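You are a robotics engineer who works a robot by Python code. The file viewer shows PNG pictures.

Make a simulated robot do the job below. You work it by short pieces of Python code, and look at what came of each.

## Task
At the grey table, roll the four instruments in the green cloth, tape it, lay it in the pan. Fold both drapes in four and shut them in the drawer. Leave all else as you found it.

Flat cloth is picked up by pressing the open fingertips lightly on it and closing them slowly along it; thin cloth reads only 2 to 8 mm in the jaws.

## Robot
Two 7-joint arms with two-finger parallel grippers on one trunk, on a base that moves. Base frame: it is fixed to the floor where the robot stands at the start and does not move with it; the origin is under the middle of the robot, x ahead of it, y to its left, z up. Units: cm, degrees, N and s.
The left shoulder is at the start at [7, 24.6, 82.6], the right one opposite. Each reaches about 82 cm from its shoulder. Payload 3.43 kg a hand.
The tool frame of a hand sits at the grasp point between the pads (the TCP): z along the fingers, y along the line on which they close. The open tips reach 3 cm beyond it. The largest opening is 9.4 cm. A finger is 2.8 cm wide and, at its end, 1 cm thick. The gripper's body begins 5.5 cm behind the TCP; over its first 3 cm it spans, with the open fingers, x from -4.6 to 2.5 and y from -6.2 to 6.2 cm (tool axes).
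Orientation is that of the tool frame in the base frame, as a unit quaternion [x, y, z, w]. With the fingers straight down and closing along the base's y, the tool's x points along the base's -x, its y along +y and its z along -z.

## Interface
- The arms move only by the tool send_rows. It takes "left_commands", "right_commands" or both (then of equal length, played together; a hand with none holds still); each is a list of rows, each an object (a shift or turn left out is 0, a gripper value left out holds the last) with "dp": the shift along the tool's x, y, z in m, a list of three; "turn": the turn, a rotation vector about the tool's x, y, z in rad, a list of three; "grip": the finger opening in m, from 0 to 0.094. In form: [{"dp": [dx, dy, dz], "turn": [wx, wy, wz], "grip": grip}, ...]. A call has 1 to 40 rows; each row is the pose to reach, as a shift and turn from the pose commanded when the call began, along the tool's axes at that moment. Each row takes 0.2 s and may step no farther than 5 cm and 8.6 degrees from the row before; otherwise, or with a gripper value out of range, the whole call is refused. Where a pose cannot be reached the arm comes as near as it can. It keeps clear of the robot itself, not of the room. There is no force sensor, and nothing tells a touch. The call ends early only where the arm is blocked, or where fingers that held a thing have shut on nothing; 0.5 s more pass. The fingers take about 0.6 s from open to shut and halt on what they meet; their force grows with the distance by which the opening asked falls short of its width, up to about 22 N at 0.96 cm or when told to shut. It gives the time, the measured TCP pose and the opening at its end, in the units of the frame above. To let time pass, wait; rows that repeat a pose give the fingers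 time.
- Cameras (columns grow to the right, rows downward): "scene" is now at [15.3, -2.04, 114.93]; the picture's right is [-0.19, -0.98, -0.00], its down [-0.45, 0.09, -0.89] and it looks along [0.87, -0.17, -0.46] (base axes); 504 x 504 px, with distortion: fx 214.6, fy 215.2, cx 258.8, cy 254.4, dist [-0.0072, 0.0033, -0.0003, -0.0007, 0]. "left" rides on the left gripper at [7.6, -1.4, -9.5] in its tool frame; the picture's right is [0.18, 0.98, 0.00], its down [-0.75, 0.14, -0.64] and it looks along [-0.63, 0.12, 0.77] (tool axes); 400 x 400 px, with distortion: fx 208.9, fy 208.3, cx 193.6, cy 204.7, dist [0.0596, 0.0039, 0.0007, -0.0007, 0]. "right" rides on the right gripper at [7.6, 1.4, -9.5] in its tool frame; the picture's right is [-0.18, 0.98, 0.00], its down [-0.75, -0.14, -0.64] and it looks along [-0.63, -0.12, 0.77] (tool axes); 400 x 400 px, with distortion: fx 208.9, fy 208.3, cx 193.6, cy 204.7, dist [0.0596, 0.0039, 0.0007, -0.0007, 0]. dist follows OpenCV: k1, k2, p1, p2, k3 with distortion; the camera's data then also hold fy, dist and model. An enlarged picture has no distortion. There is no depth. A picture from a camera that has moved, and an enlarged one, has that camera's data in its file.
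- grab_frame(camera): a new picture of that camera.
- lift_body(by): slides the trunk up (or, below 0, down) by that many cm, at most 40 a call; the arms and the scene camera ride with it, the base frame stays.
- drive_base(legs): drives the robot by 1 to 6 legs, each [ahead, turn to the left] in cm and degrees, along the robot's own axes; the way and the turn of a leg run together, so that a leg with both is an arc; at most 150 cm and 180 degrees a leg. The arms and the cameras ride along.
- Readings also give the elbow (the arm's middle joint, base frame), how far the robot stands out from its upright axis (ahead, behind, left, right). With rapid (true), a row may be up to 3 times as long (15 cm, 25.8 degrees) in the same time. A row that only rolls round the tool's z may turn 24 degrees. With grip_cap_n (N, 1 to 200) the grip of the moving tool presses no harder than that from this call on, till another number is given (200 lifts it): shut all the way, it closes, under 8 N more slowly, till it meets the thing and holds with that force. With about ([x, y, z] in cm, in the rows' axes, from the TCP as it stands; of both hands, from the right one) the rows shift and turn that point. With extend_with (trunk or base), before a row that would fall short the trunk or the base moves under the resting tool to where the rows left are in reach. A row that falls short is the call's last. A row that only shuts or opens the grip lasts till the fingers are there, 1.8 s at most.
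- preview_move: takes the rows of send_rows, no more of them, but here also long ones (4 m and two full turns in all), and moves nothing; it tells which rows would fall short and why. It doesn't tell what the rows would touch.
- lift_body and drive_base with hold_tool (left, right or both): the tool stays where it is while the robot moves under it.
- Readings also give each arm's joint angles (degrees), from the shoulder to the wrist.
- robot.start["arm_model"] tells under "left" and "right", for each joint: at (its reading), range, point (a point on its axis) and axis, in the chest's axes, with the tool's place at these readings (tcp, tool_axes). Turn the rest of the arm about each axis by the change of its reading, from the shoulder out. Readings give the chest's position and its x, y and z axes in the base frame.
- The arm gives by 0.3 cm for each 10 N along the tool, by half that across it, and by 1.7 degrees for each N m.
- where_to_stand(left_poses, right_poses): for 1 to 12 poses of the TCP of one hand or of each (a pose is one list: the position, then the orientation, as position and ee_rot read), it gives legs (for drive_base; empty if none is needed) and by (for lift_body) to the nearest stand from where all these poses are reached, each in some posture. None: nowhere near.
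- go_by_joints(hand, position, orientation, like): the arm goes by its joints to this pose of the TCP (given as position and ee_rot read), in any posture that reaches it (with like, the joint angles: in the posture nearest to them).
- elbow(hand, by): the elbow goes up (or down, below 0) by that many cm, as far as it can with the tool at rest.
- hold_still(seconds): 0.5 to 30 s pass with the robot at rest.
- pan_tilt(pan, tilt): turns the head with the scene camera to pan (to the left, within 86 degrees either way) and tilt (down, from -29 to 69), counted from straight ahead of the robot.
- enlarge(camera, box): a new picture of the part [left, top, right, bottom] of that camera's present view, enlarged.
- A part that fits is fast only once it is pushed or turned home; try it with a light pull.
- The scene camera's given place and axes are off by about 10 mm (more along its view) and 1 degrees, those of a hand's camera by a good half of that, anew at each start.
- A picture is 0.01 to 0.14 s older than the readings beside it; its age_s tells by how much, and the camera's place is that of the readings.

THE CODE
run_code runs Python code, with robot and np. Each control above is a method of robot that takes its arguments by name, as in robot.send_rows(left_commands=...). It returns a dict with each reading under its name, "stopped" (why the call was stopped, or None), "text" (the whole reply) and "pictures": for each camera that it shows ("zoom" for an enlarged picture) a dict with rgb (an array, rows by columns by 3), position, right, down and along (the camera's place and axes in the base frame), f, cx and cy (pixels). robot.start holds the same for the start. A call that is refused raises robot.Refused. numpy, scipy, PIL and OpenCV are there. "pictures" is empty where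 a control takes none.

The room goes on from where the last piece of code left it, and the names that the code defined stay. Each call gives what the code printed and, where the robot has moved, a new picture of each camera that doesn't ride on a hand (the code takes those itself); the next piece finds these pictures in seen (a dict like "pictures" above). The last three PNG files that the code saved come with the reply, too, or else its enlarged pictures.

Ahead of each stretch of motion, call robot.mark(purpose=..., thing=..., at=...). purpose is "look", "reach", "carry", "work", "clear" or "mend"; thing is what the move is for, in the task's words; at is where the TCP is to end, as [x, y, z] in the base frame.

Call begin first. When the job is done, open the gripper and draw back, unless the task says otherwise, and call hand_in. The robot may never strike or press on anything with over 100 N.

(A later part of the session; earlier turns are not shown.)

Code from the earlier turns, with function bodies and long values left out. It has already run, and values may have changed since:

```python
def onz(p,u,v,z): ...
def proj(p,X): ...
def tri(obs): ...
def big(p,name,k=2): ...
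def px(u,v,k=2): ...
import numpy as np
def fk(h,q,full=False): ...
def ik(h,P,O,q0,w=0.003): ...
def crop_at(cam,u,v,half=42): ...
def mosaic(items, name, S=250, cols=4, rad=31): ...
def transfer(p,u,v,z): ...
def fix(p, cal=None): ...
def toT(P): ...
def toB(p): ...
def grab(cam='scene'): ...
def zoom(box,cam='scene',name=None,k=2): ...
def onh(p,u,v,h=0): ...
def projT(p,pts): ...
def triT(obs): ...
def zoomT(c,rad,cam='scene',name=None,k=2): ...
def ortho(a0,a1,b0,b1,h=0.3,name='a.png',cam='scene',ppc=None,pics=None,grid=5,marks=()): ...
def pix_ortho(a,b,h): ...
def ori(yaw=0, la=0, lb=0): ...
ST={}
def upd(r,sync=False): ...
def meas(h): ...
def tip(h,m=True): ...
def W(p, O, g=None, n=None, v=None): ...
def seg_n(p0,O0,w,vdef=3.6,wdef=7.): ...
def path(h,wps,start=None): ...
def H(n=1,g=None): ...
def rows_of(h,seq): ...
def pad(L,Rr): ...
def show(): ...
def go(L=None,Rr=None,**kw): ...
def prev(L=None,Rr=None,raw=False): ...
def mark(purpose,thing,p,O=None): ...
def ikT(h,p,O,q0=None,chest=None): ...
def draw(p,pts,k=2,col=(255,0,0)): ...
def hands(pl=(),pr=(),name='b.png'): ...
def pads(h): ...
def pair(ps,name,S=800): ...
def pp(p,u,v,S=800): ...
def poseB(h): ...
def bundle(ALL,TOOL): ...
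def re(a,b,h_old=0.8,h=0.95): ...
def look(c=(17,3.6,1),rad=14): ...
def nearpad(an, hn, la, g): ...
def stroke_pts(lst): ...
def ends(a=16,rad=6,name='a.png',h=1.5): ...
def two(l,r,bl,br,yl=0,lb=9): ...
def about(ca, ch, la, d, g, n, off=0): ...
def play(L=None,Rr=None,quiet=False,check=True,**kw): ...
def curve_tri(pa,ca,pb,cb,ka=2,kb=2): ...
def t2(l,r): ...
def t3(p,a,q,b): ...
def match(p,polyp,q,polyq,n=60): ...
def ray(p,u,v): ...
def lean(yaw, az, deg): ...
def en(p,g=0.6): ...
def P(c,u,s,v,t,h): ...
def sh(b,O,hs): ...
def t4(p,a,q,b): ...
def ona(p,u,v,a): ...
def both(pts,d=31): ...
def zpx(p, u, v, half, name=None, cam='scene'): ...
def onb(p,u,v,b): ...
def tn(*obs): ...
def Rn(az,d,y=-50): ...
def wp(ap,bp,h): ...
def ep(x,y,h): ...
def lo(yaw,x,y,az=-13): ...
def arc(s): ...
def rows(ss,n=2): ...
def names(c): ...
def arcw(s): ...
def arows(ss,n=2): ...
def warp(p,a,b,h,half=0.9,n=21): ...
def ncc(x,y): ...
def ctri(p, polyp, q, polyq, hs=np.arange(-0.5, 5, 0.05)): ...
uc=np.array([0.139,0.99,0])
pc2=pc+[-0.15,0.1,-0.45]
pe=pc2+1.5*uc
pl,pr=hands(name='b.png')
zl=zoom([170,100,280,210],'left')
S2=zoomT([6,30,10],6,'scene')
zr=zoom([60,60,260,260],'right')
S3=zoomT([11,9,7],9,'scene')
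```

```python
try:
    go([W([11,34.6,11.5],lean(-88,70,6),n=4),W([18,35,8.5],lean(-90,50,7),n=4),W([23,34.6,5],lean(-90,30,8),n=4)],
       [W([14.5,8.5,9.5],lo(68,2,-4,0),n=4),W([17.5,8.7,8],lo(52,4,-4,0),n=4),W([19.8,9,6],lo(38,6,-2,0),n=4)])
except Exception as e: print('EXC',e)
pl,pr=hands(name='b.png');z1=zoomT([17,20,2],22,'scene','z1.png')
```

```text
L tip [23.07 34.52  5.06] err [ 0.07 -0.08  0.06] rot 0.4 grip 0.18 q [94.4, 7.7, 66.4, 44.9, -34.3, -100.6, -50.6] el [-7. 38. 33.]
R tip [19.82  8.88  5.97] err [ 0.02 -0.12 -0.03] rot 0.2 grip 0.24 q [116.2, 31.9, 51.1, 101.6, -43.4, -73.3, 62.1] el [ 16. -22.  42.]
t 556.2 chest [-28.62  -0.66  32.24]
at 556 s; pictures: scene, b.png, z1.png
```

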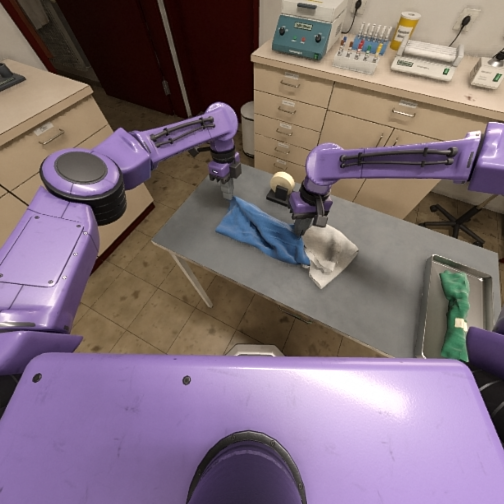

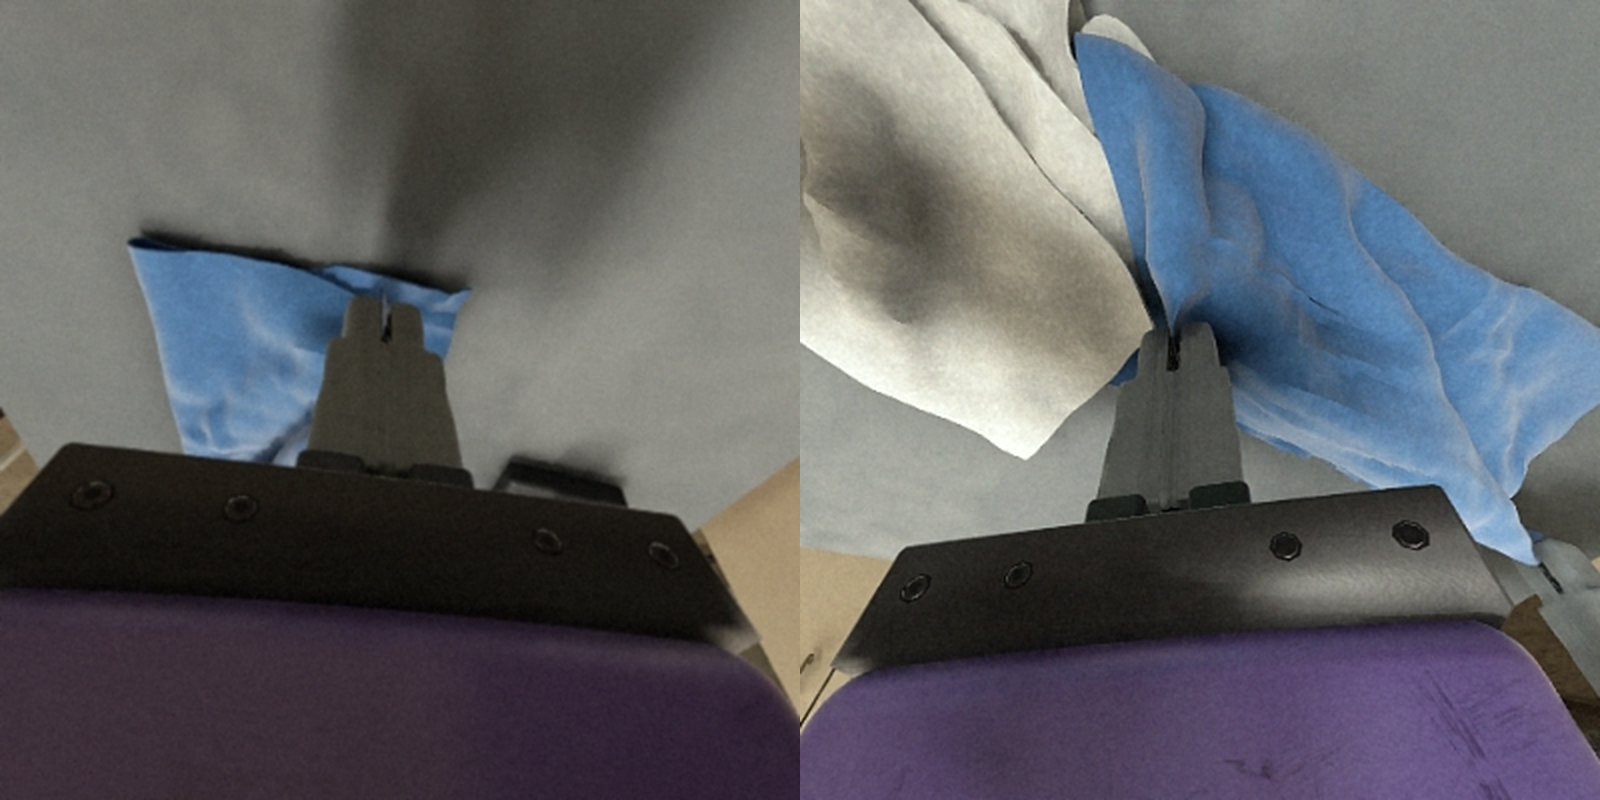

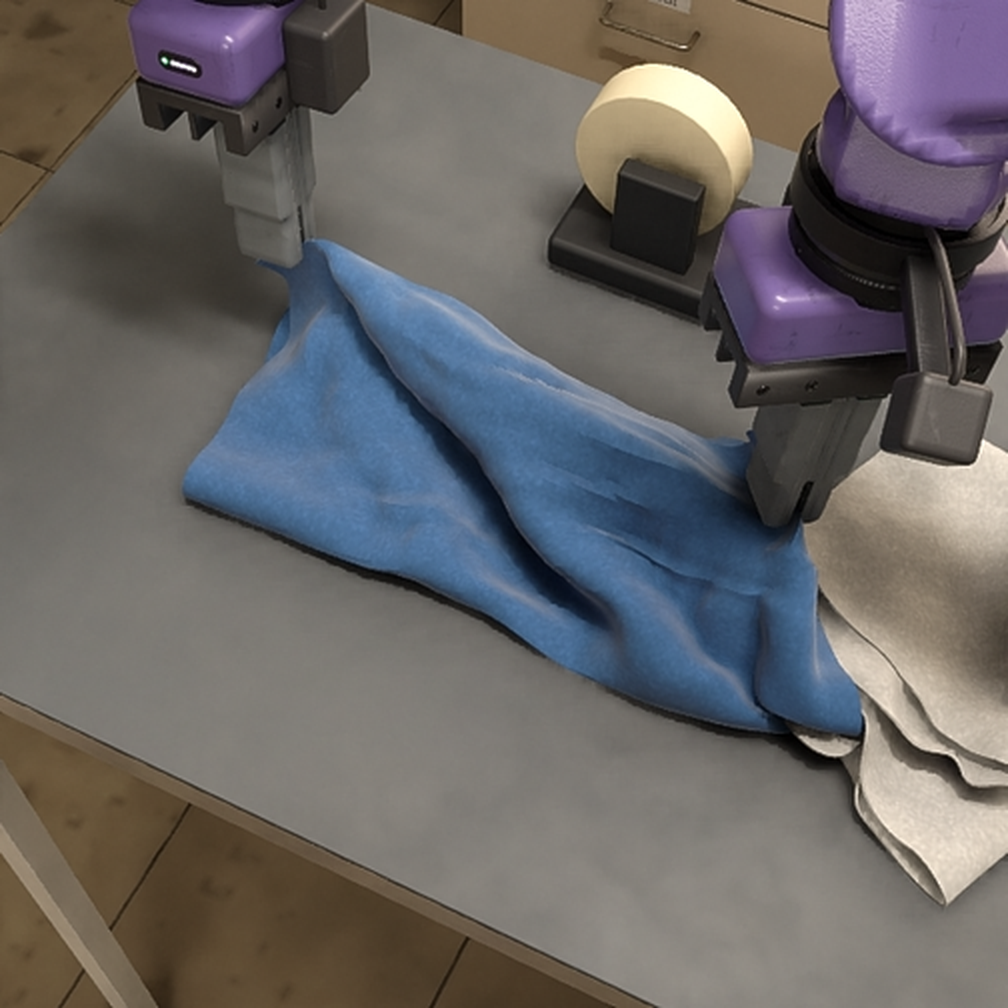

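```python
try:
    go([W([25.6,34.2,3.2],lean(-90,20,8),n=3),W([26.4,33.8,1.5],lean(-90,20,8),n=2)],
       [W([21.4,9.3,5],lo(32,6,0,0),n=3),W([22.0,9.8,3.8],lo(28,6,2,0),n=2)])
except Exception as e: print('EXC',e)
pl,pr=hands(name='b.png');z1=zoomT([19,20,2],20,'scene','z1.png')
zr=zoom([110,70,290,250],'right');zl=zoom([120,90,280,250],'left');pair([en(zl),en(zr)],'z.png')
```

```text
PREVIEW 5 left hand would fall short: row 4, 5 (row 4: the arm is stretched; short by 0.9 cm and 0.0 degrees; no clear posture reaches the last pose from here; it does with the base 10.0 cm ahead and 0.0 to the left; it does with the tool turned by [16.0, -25.0, -2.0] degrees about the base axes; with extend_with the robot looks for a place from which the rows are in reach)
EXC preview
at 556 s; pictures: scene, b.png, z1.png, z.png
```

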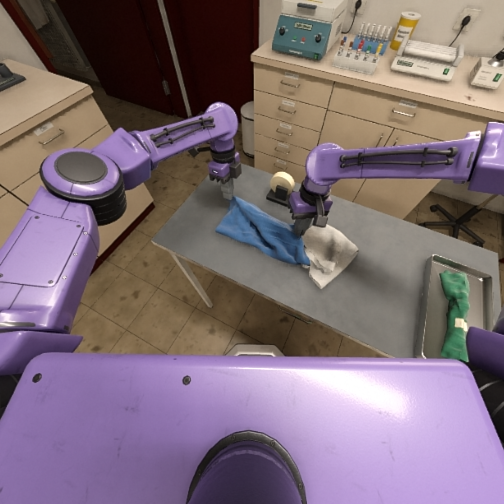

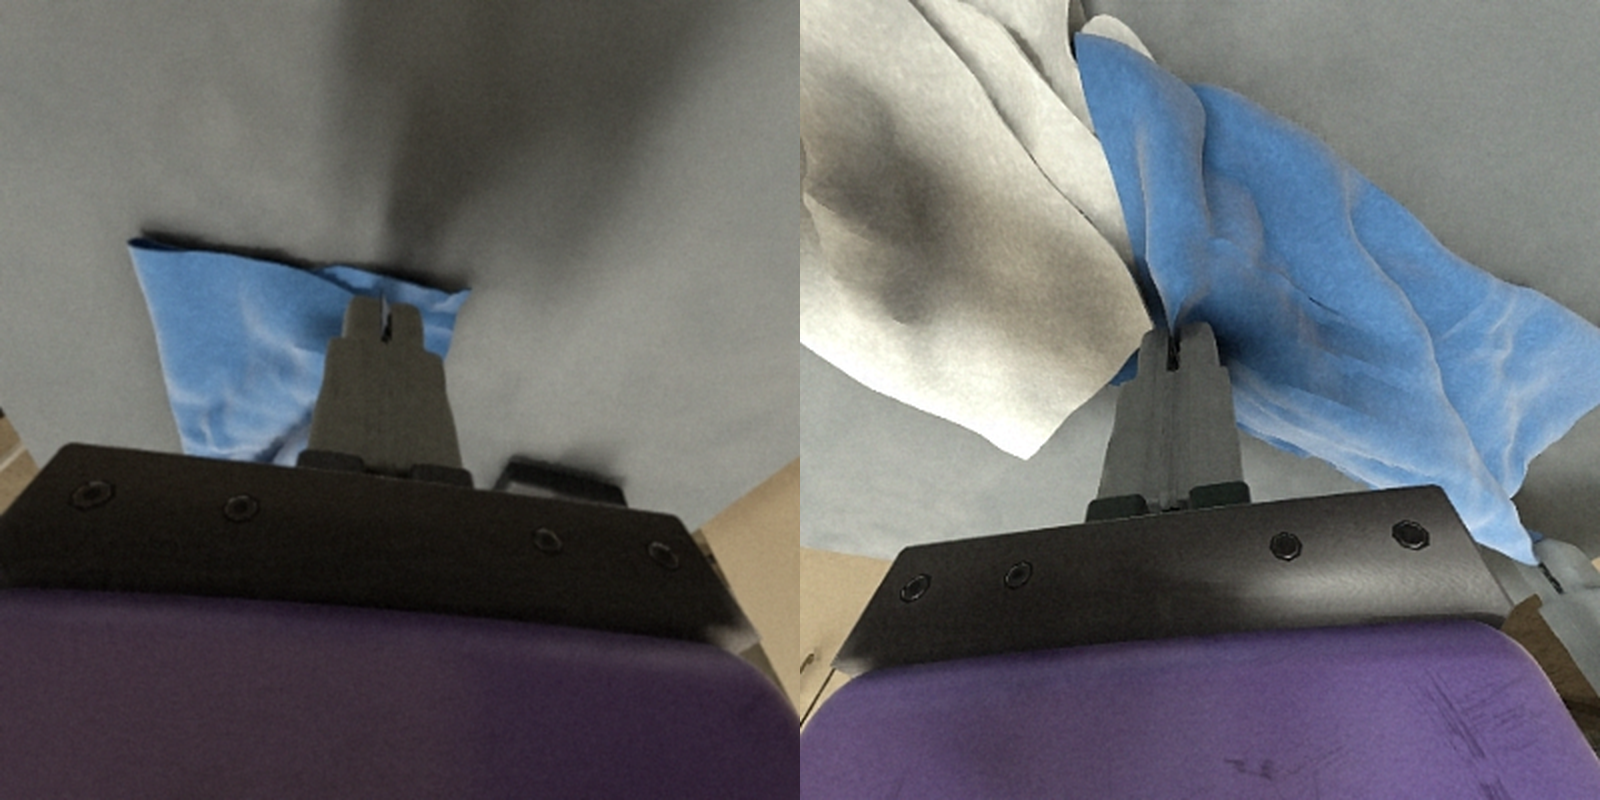

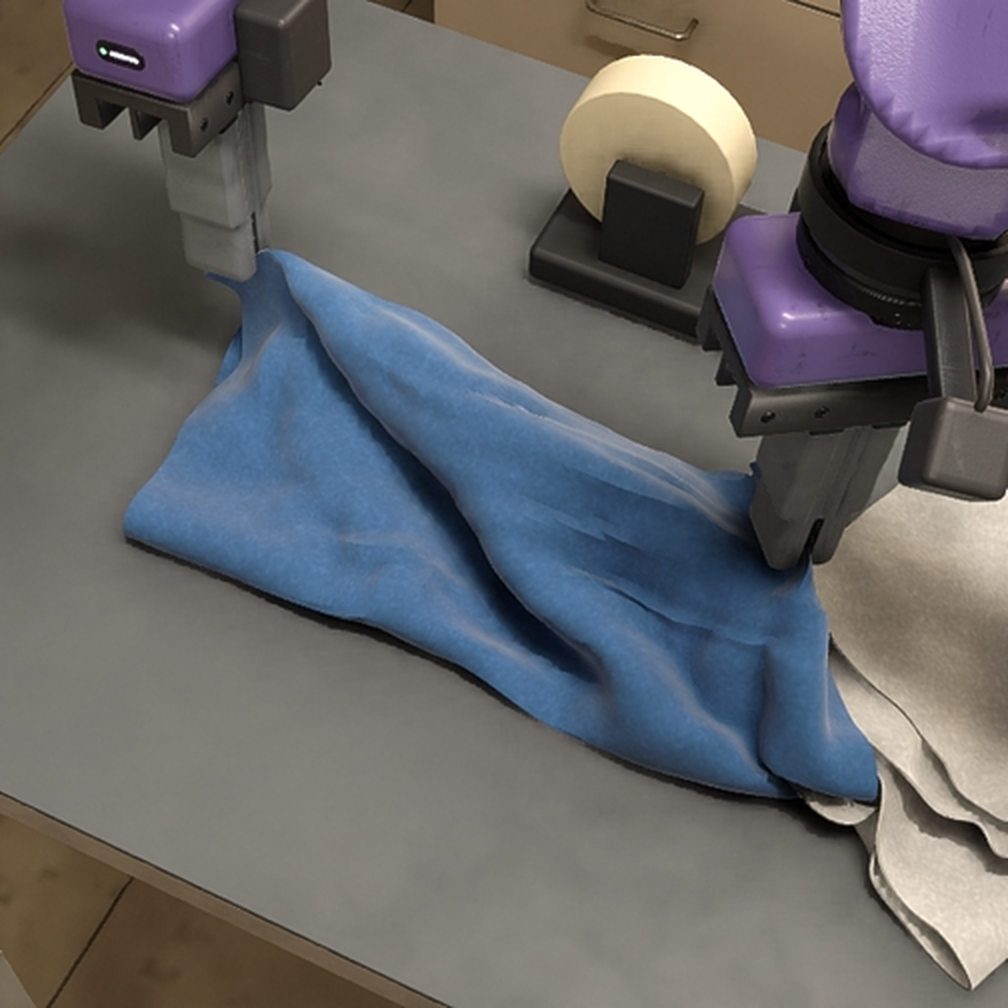

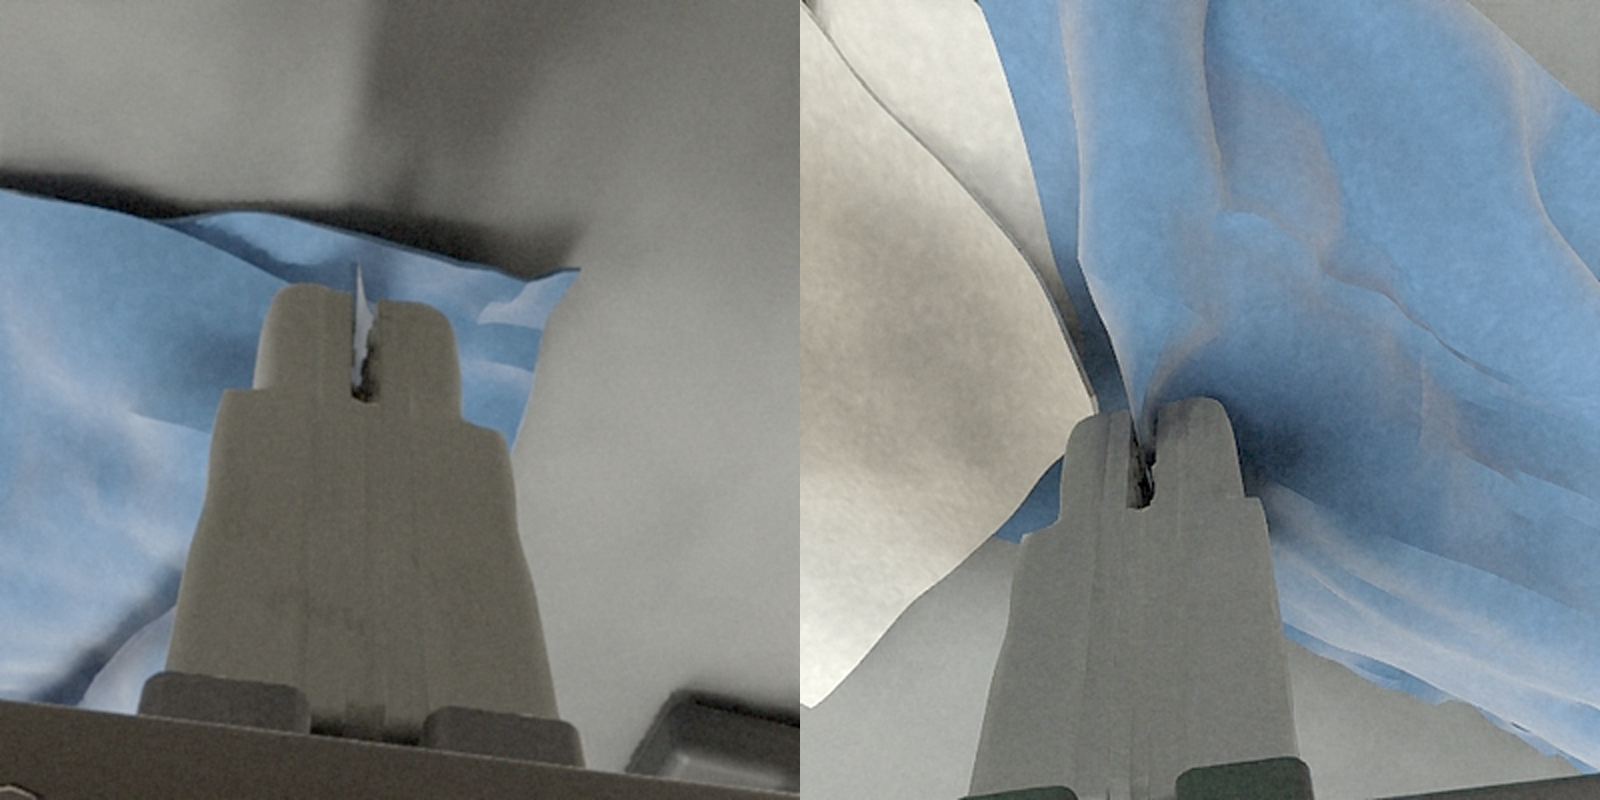

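```python
OL=lean(-90,20,4);OR=lo(30,6,0,0)
try:
    go([W([25.5,33.6,3.2],OL,n=3),W([26.0,33.2,1.3],OL,n=2)],
       [W([21.2,9.5,5],lo(33,6,-1,0),n=3),W([21.6,10.0,3.6],OR,n=2)])
except Exception as e: print('EXC',e)
pl,pr=hands(name='b.png');z1=zoomT([19,20,2],20,'scene','z1.png')
```

```text
L tip [26.06 33.15  1.37] err [ 0.06 -0.05  0.07] rot 0.3 grip 0.18 q [88.7, -1.6, 64.8, 31.3, -38.3, -95.4, -56.2] el [-5. 34. 30.]
R tip [21.63  9.94  3.66] err [ 0.03 -0.06  0.06] rot 0.2 grip 0.24 q [113.3, 26.6, 49.0, 94.2, -41.5, -72.3, 66.4] el [ 16. -19.  41.]
t 557.8 chest [-28.61  -0.65  32.24]
at 558 s; pictures: scene, b.png, z1.png
```

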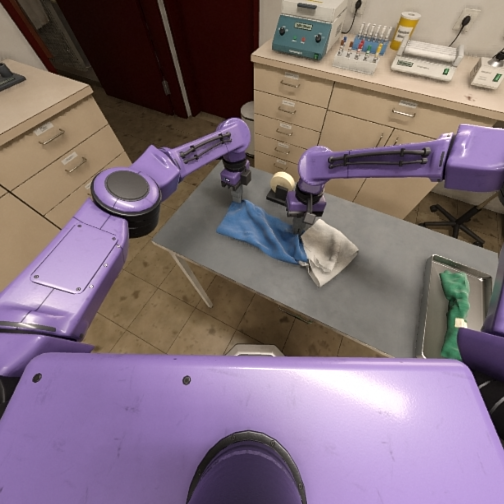

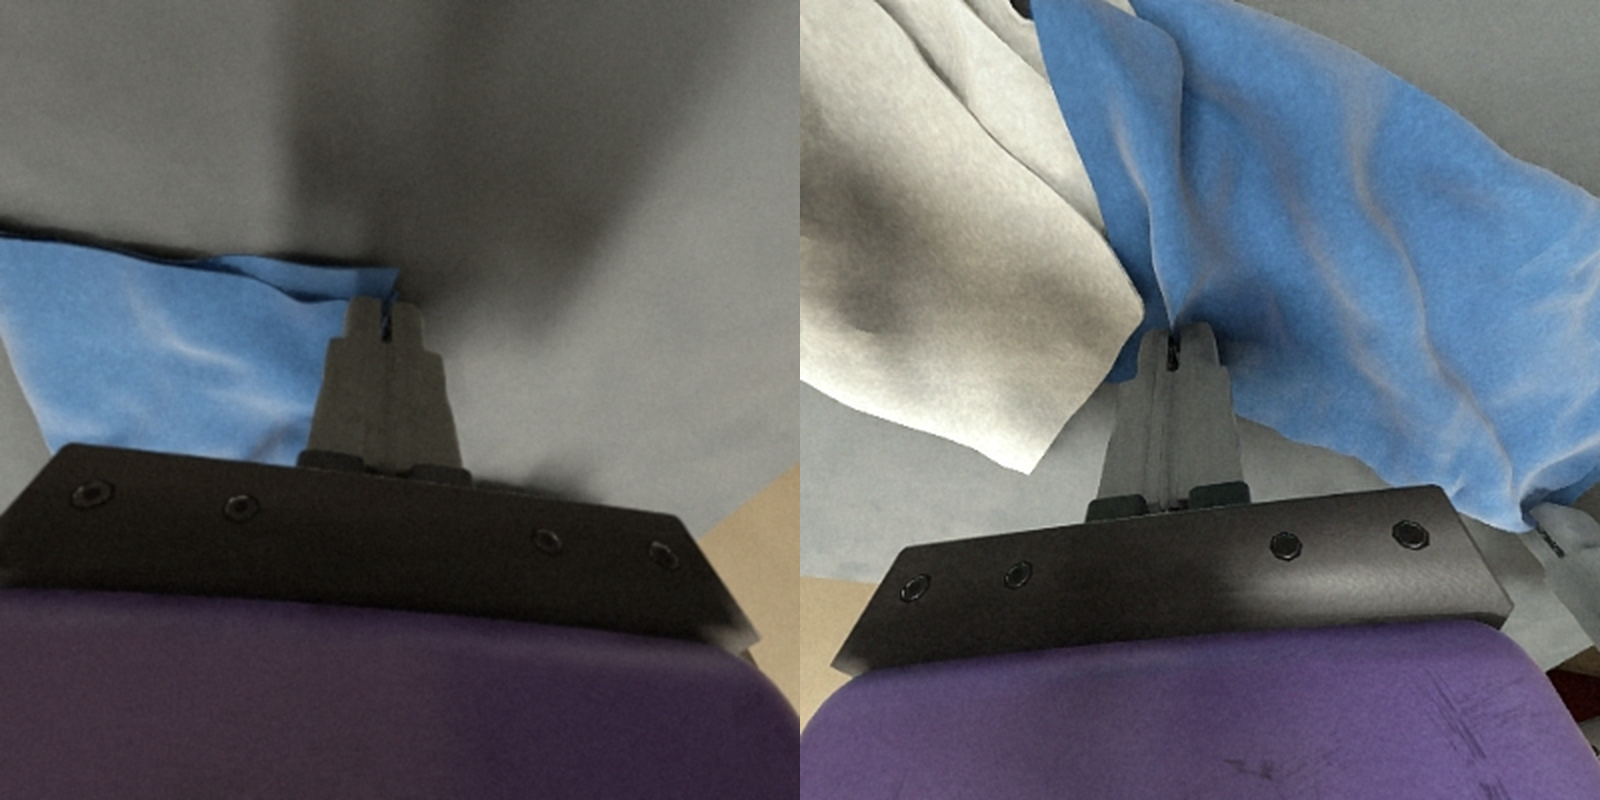

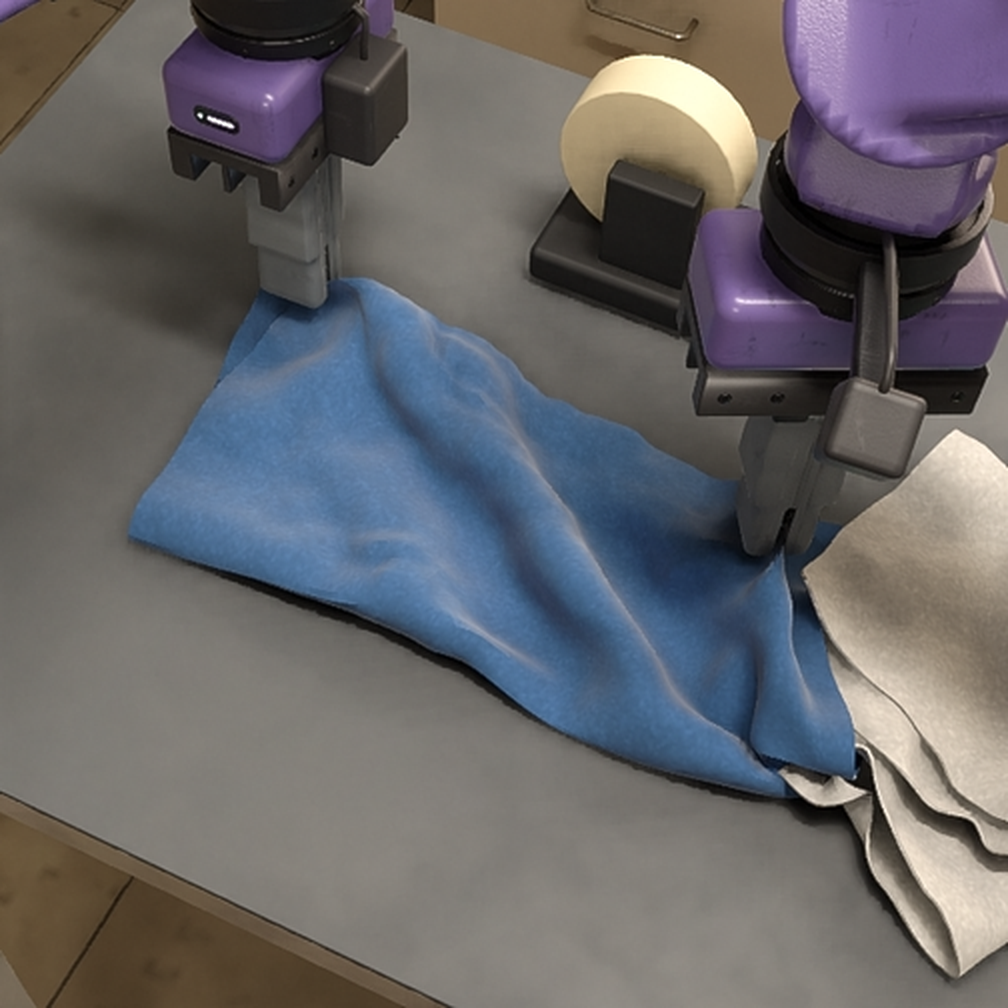

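```python
mark('clear','blue drape',[20,40,10],OL)
try:
    go([W([26.0,34.0,0.9],OL,n=2),W([26.7,34.0,0.95],lean(-90,20,2),g=2.2,n=3),W([26.6,34.6,4],lean(-88,90,3),n=2),W([21,41,10],lean(-50,120,8),g=3.5,n=6)],
       [W([21.7,10.0,3.2],OR,n=2),W([21.8,9.9,3.2],OR,g=2.4,n=3),W([21,10,7],OR,n=2),W([12,6,14],lo(20,0,-8,0),g=3.5,n=6)])
except Exception as e: print('EXC',e)
pl,pr=hands(name='b.png');ortho(0,36,-14,42,0.6,'o.png');
```

```text
L tip [21.07 40.94 10.1 ] err [ 0.07 -0.06  0.1 ] rot 0.3 grip 3.59 q [105.9, 26.1, 61.3, 65.8, -36.4, -85.6, -19.0] el [-13.  45.  38.]
R tip [12.03  5.98 14.02] err [ 0.03 -0.02  0.02] rot 0.3 grip 3.54 q [138.7, 40.7, 47.5, 127.6, -45.9, -67.5, 91.8] el [ 11. -28.  48.]
t 561.4 chest [-28.59  -0.65  32.27]
o.png: a=36-y/23.21, b=42-x/23.21
at 561 s; pictures: scene, b.png, o.png
```

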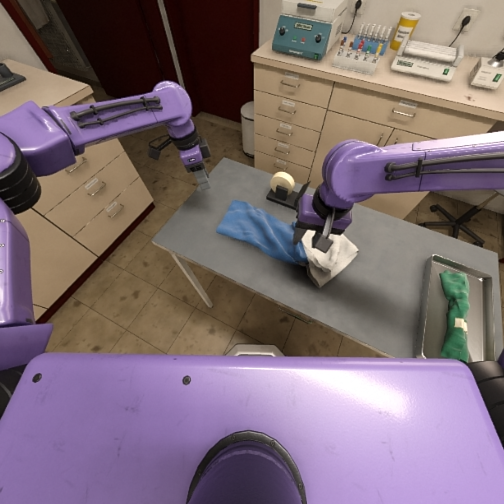

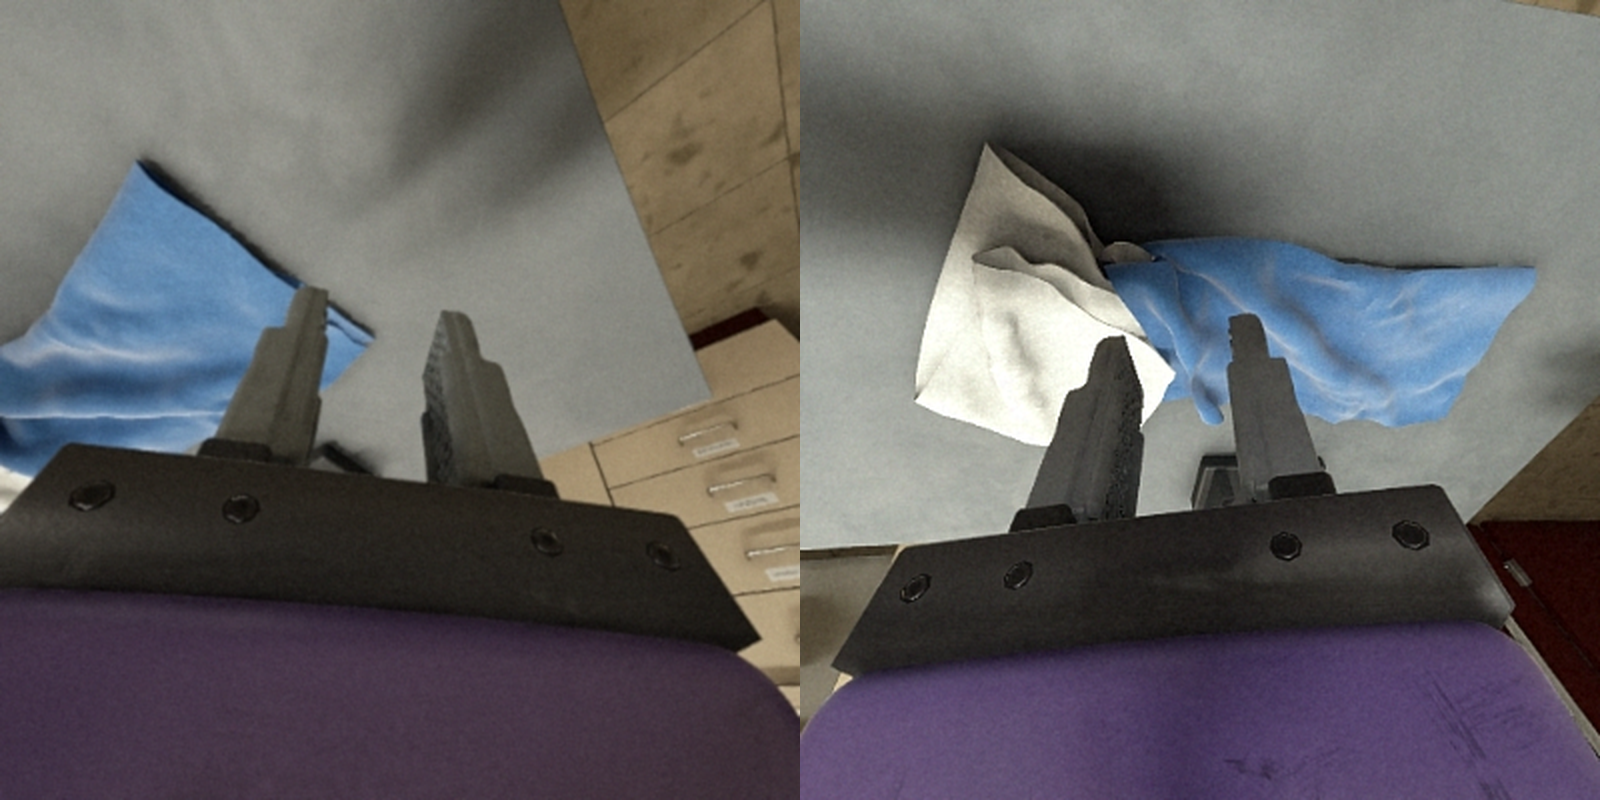

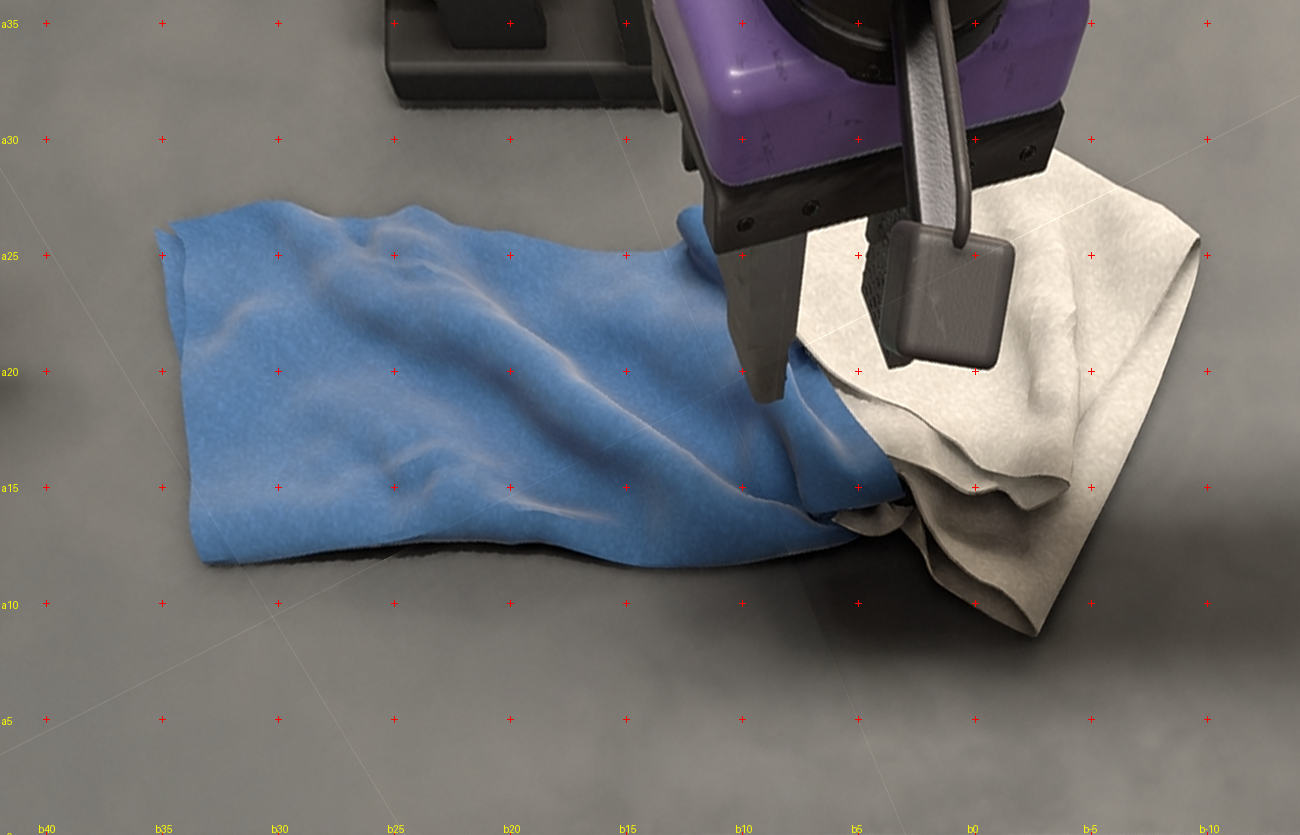

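```python
zr=zoom([140,120,250,230],'right');zl=zoom([110,100,210,200],'left');pair([en(zr),en(zl)],'z.png')
for arm,p_,O in [('right',[24.7,33.6,0],lean(180,90,5)),('left',[13.5,32.6,0],lean(0,90,5))]:
    print(arm,ikT(arm,np.array(p_),O))
```

```text
right (array([ 79.88, -23.  ,  87.61,  14.38, -66.28, -98.61, -86.19]), np.float64(3.7448977915172037), array([ 4.9 ,  3.59, 27.67]))
left (array([112.82,  20.72,  41.05,  89.64, -40.82, -59.62,  37.  ]), np.float64(0.002735751514980149), array([-12.6 ,  43.58,  40.98]))
at 561 s; pictures: z.png
```

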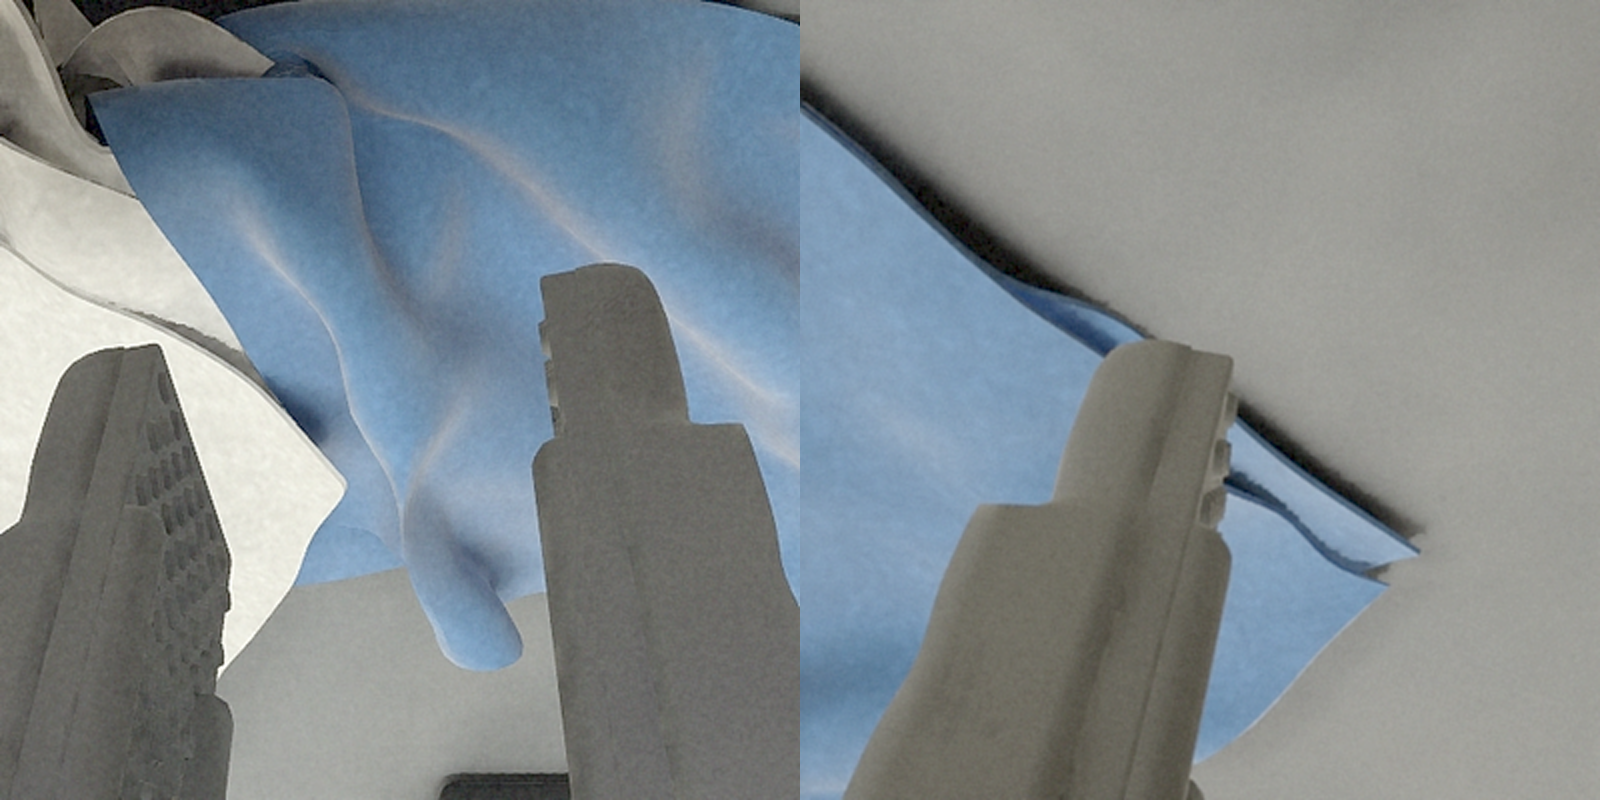

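```python
sv=ST['chest position'];ax=np.array(ST['chest axes'][0])
for fw in (5,7):
    ST['chest position']=list(np.array(sv)+fw*ax)
    for arm,p_,O in [('right',[24.7,33.6,0],lean(183,90,5)),('right',[24.7,33.6,0],ori(183,3,5)),('left',[13.5,32.6,0],ori(3,-4,5)),('right',[24,9,4],ori(160,4,-20)),('left',[14.5,6,4],ori(-20,-8,-15)),('left',[14.5,6,4],ori(-20,-8,-5))]:
        q,e,el=ikT(arm,np.array(p_),O);print(fw,arm,p_,q.round(0),round(e,1),el.round(0))
ST['chest position']=sv
```

```text
5 right [24.7, 33.6, 0] [  80.  -23.   82.   19.  -59. -102.  -83.] 0.3 [ 9.  6. 28.]
5 right [24.7, 33.6, 0] [  80.  -23.   85.   17.  -59. -104.  -84.] 0.8 [ 9.  6. 27.]
5 left [13.5, 32.6, 0] [122.  21.  33. 106. -49. -45.  45.] 0.0 [-10.  45.  45.]
5 right [24, 9, 4] [106.  54.  59. 115. -66. -59. -63.] 0.0 [ 19. -29.  36.]
5 left [14.5, 6, 4] [122. -23.  58.  90. -46. -74.  75.] 0.0 [-2. 24. 44.]
5 left [14.5, 6, 4] [130. -22.  53.  96. -40. -53.  61.] 0.0 [-4. 24. 48.]
7 right [24.7, 33.6, 0] [ 87. -17.  68.  35. -47. -96. -77.] 0.0 [14.  5. 30.]
7 right [24.7, 33.6, 0] [ 85. -18.  69.  30. -44. -99. -80.] 0.0 [13.  5. 29.]
7 left [13.5, 32.6, 0] [128.  16.  28. 111. -44. -37.  41.] 0.0 [-8. 44. 47.]
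7 right [24, 9, 4] [108.  56.  57. 120. -68. -58. -61.] 0.0 [ 20. -30.  36.]
7 left [14.5, 6, 4] [122. -23.  60.  93. -47. -75.  79.] 0.0 [-0. 25. 45.]
7 left [14.5, 6, 4] [133. -23.  54.  99. -40. -51.  63.] 0.0 [-3. 24. 49.]
at 561 s; pictures: none, as the robot has not moved
```

```python
OLp=ori(7,-3.5,5);ORp=ori(187,1.5,5.5)
pL=np.array([13.5,32.5,-0.05]);pR=np.array([24.7,33.6,-0.05])
mark('reach','blue drape',pR,ORp)
r=robot.drive_base(legs=[[7,0]]);print(r['stopped']);upd(r,True);show()
try:
    go([W([15,40,9],ori(-15,-4,6),n=7),W(pL+[-0.5,1,5],OLp,g=3.4,n=7),W(pL+[0,0,3],OLp,n=6)],
       [W([21,15,15],ori(75,0,-4),n=7),W([23.5,25,12],ori(135,0,0),g=3.6,n=7),W(pR+[0,-1,6],ori(180,1.5,4),n=5),W(pR+[0,0,3],ORp,n=1)])
except Exception as e: print('EXC',e)
zl=zoom([120,80,280,240],'left');zr=zoom([120,80,280,240],'right');pair([en(zl),en(zr)],'z.png');print(np.round(pads('left'),2),np.round(pads('right'),2))
```

```text
None
L tip [26.78 43.74 10.22] err [0. 0. 0.] rot 0.0 grip 3.59 q [105.9, 26.1, 61.3, 65.9, -36.4, -85.5, -19.0] el [-8. 48. 38.]
R tip [17.8   8.8  14.12] err [0. 0. 0.] rot 0.0 grip 3.54 q [138.7, 40.7, 47.5, 127.6, -45.9, -67.5, 91.8] el [ 17. -25.  48.]
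t 563.2 chest [-22.84   2.09  32.28]
EXC row 15 steps farther than a row can; nothing moved
[[26.29 41.53 10.45]
 [29.05 43.83 10.38]
 [24.51 43.65 10.06]
 [27.26 45.95  9.99]] [[19.72  7.62 13.95]
 [18.52 10.92 14.42]
 [17.09  6.68 13.82]
 [15.89  9.98 14.29]]
at 563 s; pictures: scene, z.png
```

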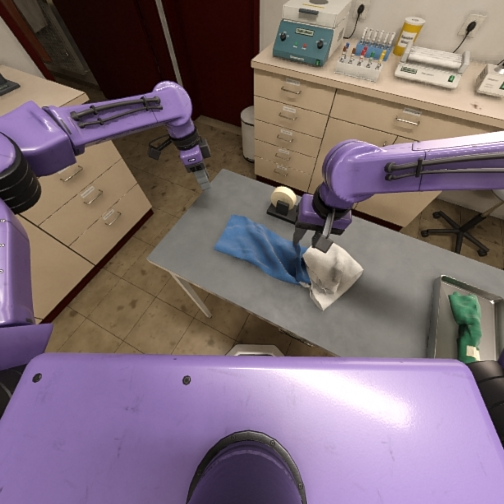

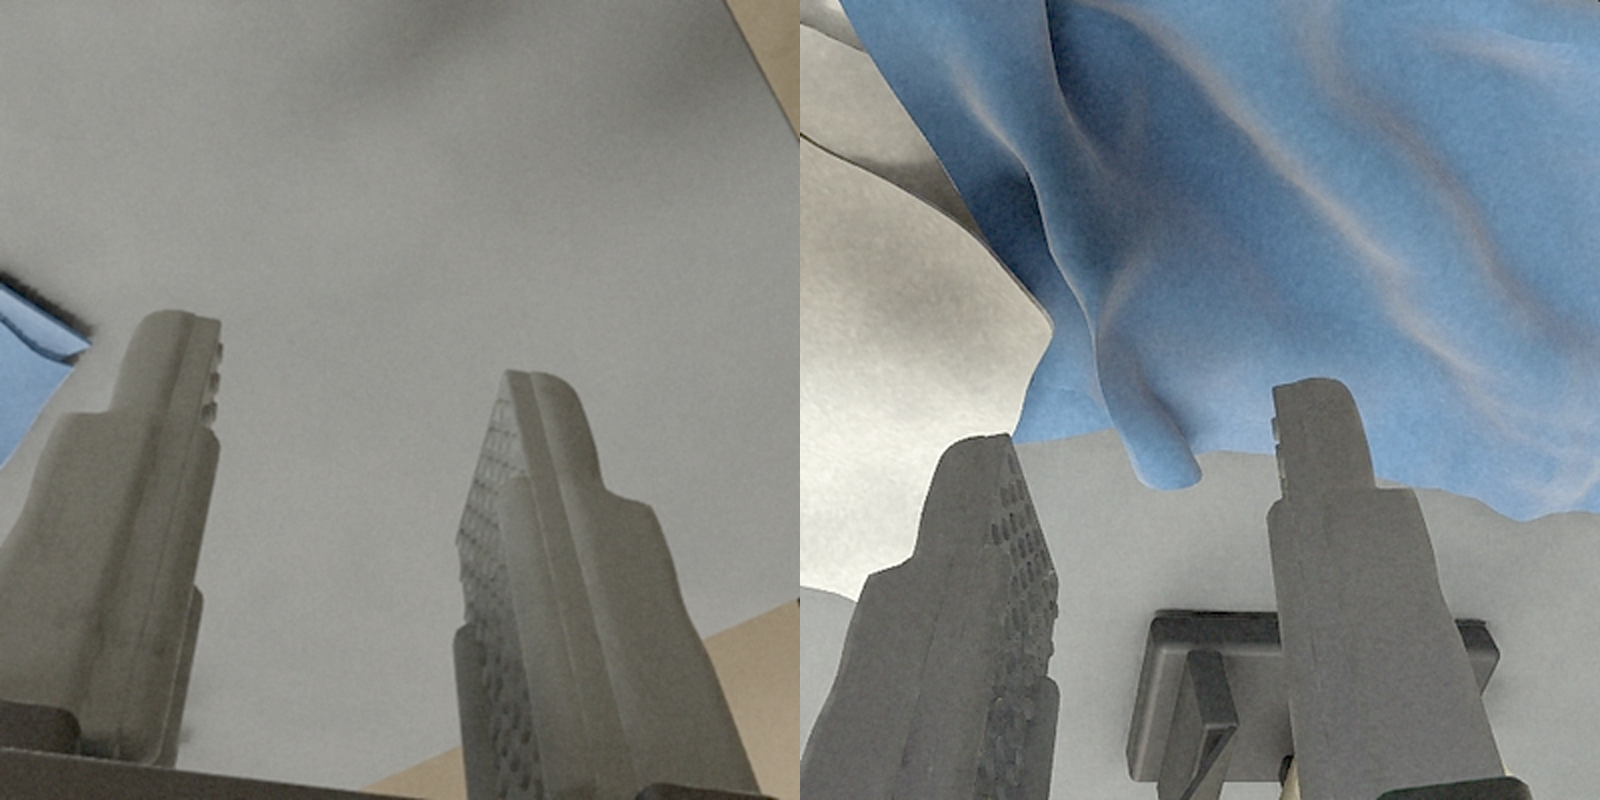

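```python
try:
    go([W([15,41,9],ori(-15,-4,6),n=7),W(pL+[-1.5,2,5.5],OLp,g=3.4,n=8),W(pL+[0,0,3],OLp,n=8)],
       [W([21,15,15],ori(72,0,-4),n=7),W([23.5,25,12],ori(132,0,0),g=3.6,n=8),W(pR+[0,-1,6],ori(175,1.5,4),n=6),W(pR+[0,0,3],ORp,n=2)])
except Exception as e: print('EXC',e)
zl=zoom([120,80,280,240],'left');zr=zoom([120,80,280,240],'right');pair([en(zl),en(zr)],'z.png');print(np.round(pads('left'),2),np.round(pads('right'),2))
```

```text
L tip [13.68 32.6   2.85] err [ 0.18  0.1  -0.1 ] rot 0.3 grip 3.3 q [121.5, 29.1, 41.4, 110.5, -54.0, -55.2, 57.5] el [-11.  49.  44.]
R tip [24.81 33.67  2.78] err [ 0.11  0.07 -0.17] rot 0.3 grip 3.54 q [85.4, -17.6, 78.3, 30.5, -50.1, -105.1, -80.4] el [13.  5. 30.]
t 568.4 chest [-22.64   2.21  32.31]
[[15.26 31.13  3.06]
 [14.88 34.4   2.77]
 [12.48 30.8   2.92]
 [12.11 34.06  2.63]] [[23.2  35.25  2.67]
 [23.64 31.75  3.  ]
 [25.98 35.59  2.55]
 [26.42 32.09  2.88]]
at 568 s; pictures: scene, z.png
```

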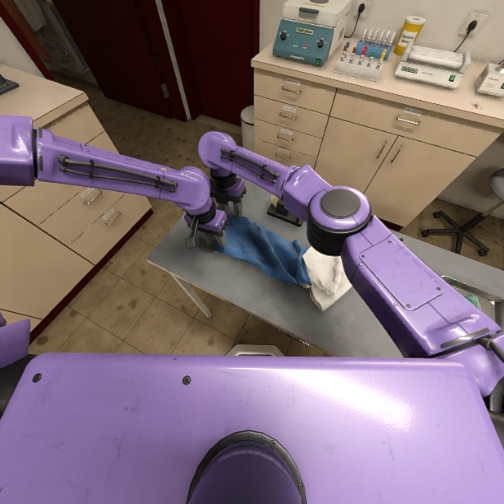

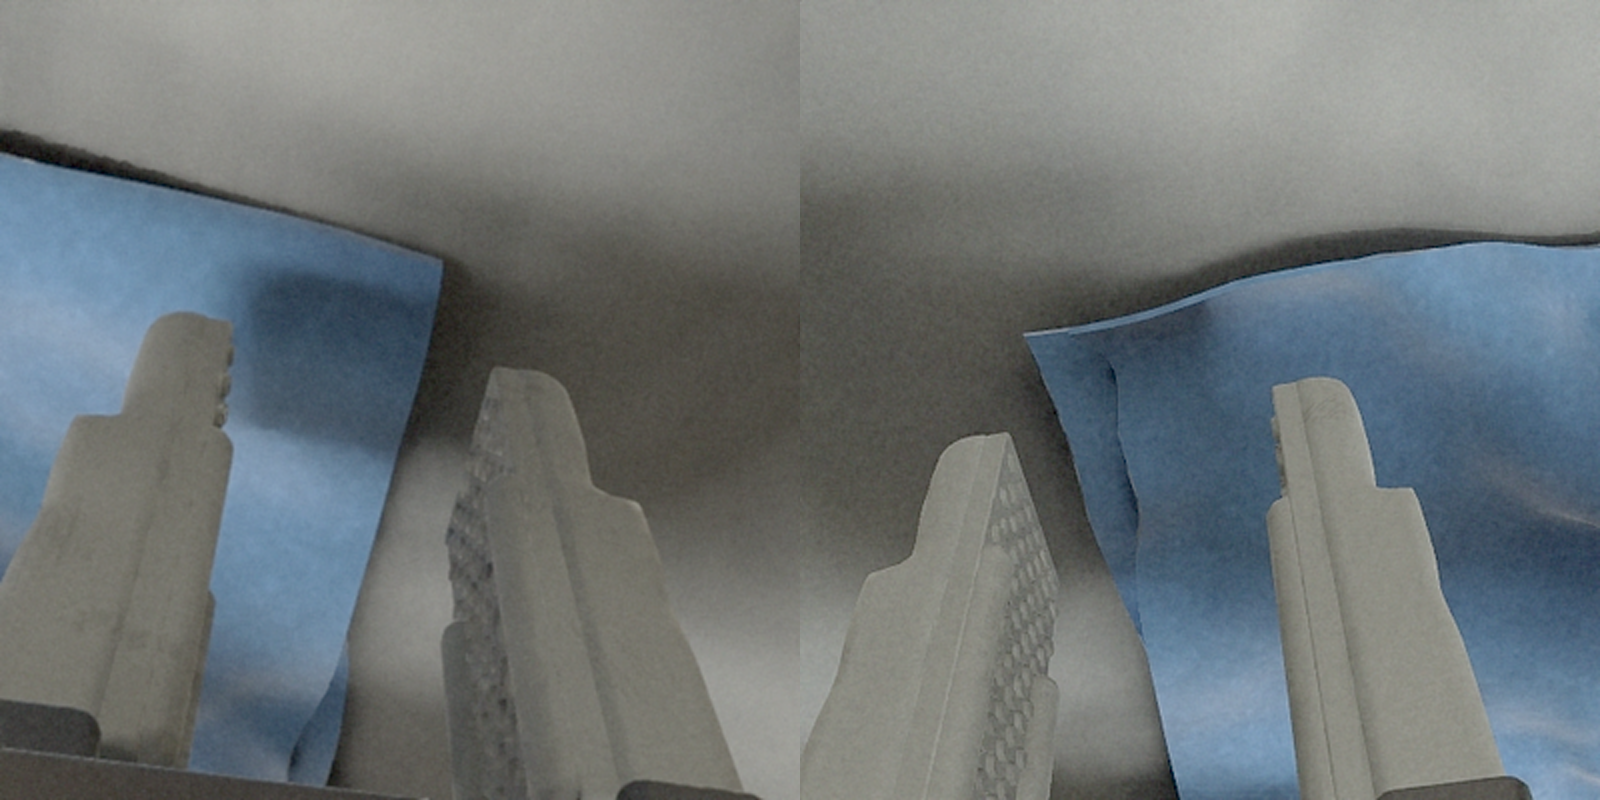

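```python
for u,h in [((442,260),0.8),((420,385),0.6),((395,460),0.4),((250,208),0.8)]: print('L',u,onh(zl,*pp(zl,*u),h).round(2))
for u,h in [((225,333),0.6),((262,420),0.3),((305,555),0.2),((312,365),0.4),((335,500),0.4),((430,283),0.6)]: print('R',u,onh(zr,*pp(zr,*u),h).round(2))
```

```text
L (442, 260) [11.74 33.18  0.8 ]
L (420, 385) [13.83 33.56  0.6 ]
L (395, 460) [15.42 33.66  0.4 ]
L (250, 208) [11.94 30.39  0.8 ]
R (225, 333) [26.28 35.41  0.6 ]
R (262, 420) [24.53 35.07  0.3 ]
R (305, 555) [21.55 34.67  0.2 ]
R (312, 365) [25.49 34.15  0.4 ]
R (335, 500) [22.84 34.01  0.4 ]
R (430, 283) [26.73 32.26  0.6 ]
at 568 s; pictures: none, as the robot has not moved
```

```python
ub_=np.array([-0.122,0.993,0])
pL=np.array([13.3,32.4,0.0]);pR=np.array([24.65,33.85,0.08])
try:
    go([W(pL+[0,0,0.8],OLp,n=2),W(pL,OLp,n=2),W(pL-1.3*ub_+[0,0,-0.05],OLp,g=0,n=9),H(2)],
       [W(pR+[0,0,0.8],ORp,g=3.9,n=2),W(pR,ORp,n=2),W(pR-1.6*ub_+[0,0,-0.08],ORp,g=0,n=9),H(2)])
except Exception as e: print('EXC',e)
zl=zoom([140,105,240,205],'left');zr=zoom([140,110,240,210],'right');pair([en(zl),en(zr)],'z.png')
```

```text
L tip [13.59 31.17  0.24] err [0.13 0.06 0.29] rot 0.3 grip 0.88 q [117.6, 26.4, 41.3, 109.3, -57.4, -52.0, 59.3] el [-9. 48. 43.]
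R tip [24.85 32.43  0.14] err [0.   0.17 0.14] rot 0.5 grip 0.53 q [82.9, -13.5, 79.0, 36.8, -55.2, -101.8, -79.6] el [15.  3. 28.]
t 571.5 chest [-22.79   2.16  32.26]
at 572 s; pictures: scene, z.png
```

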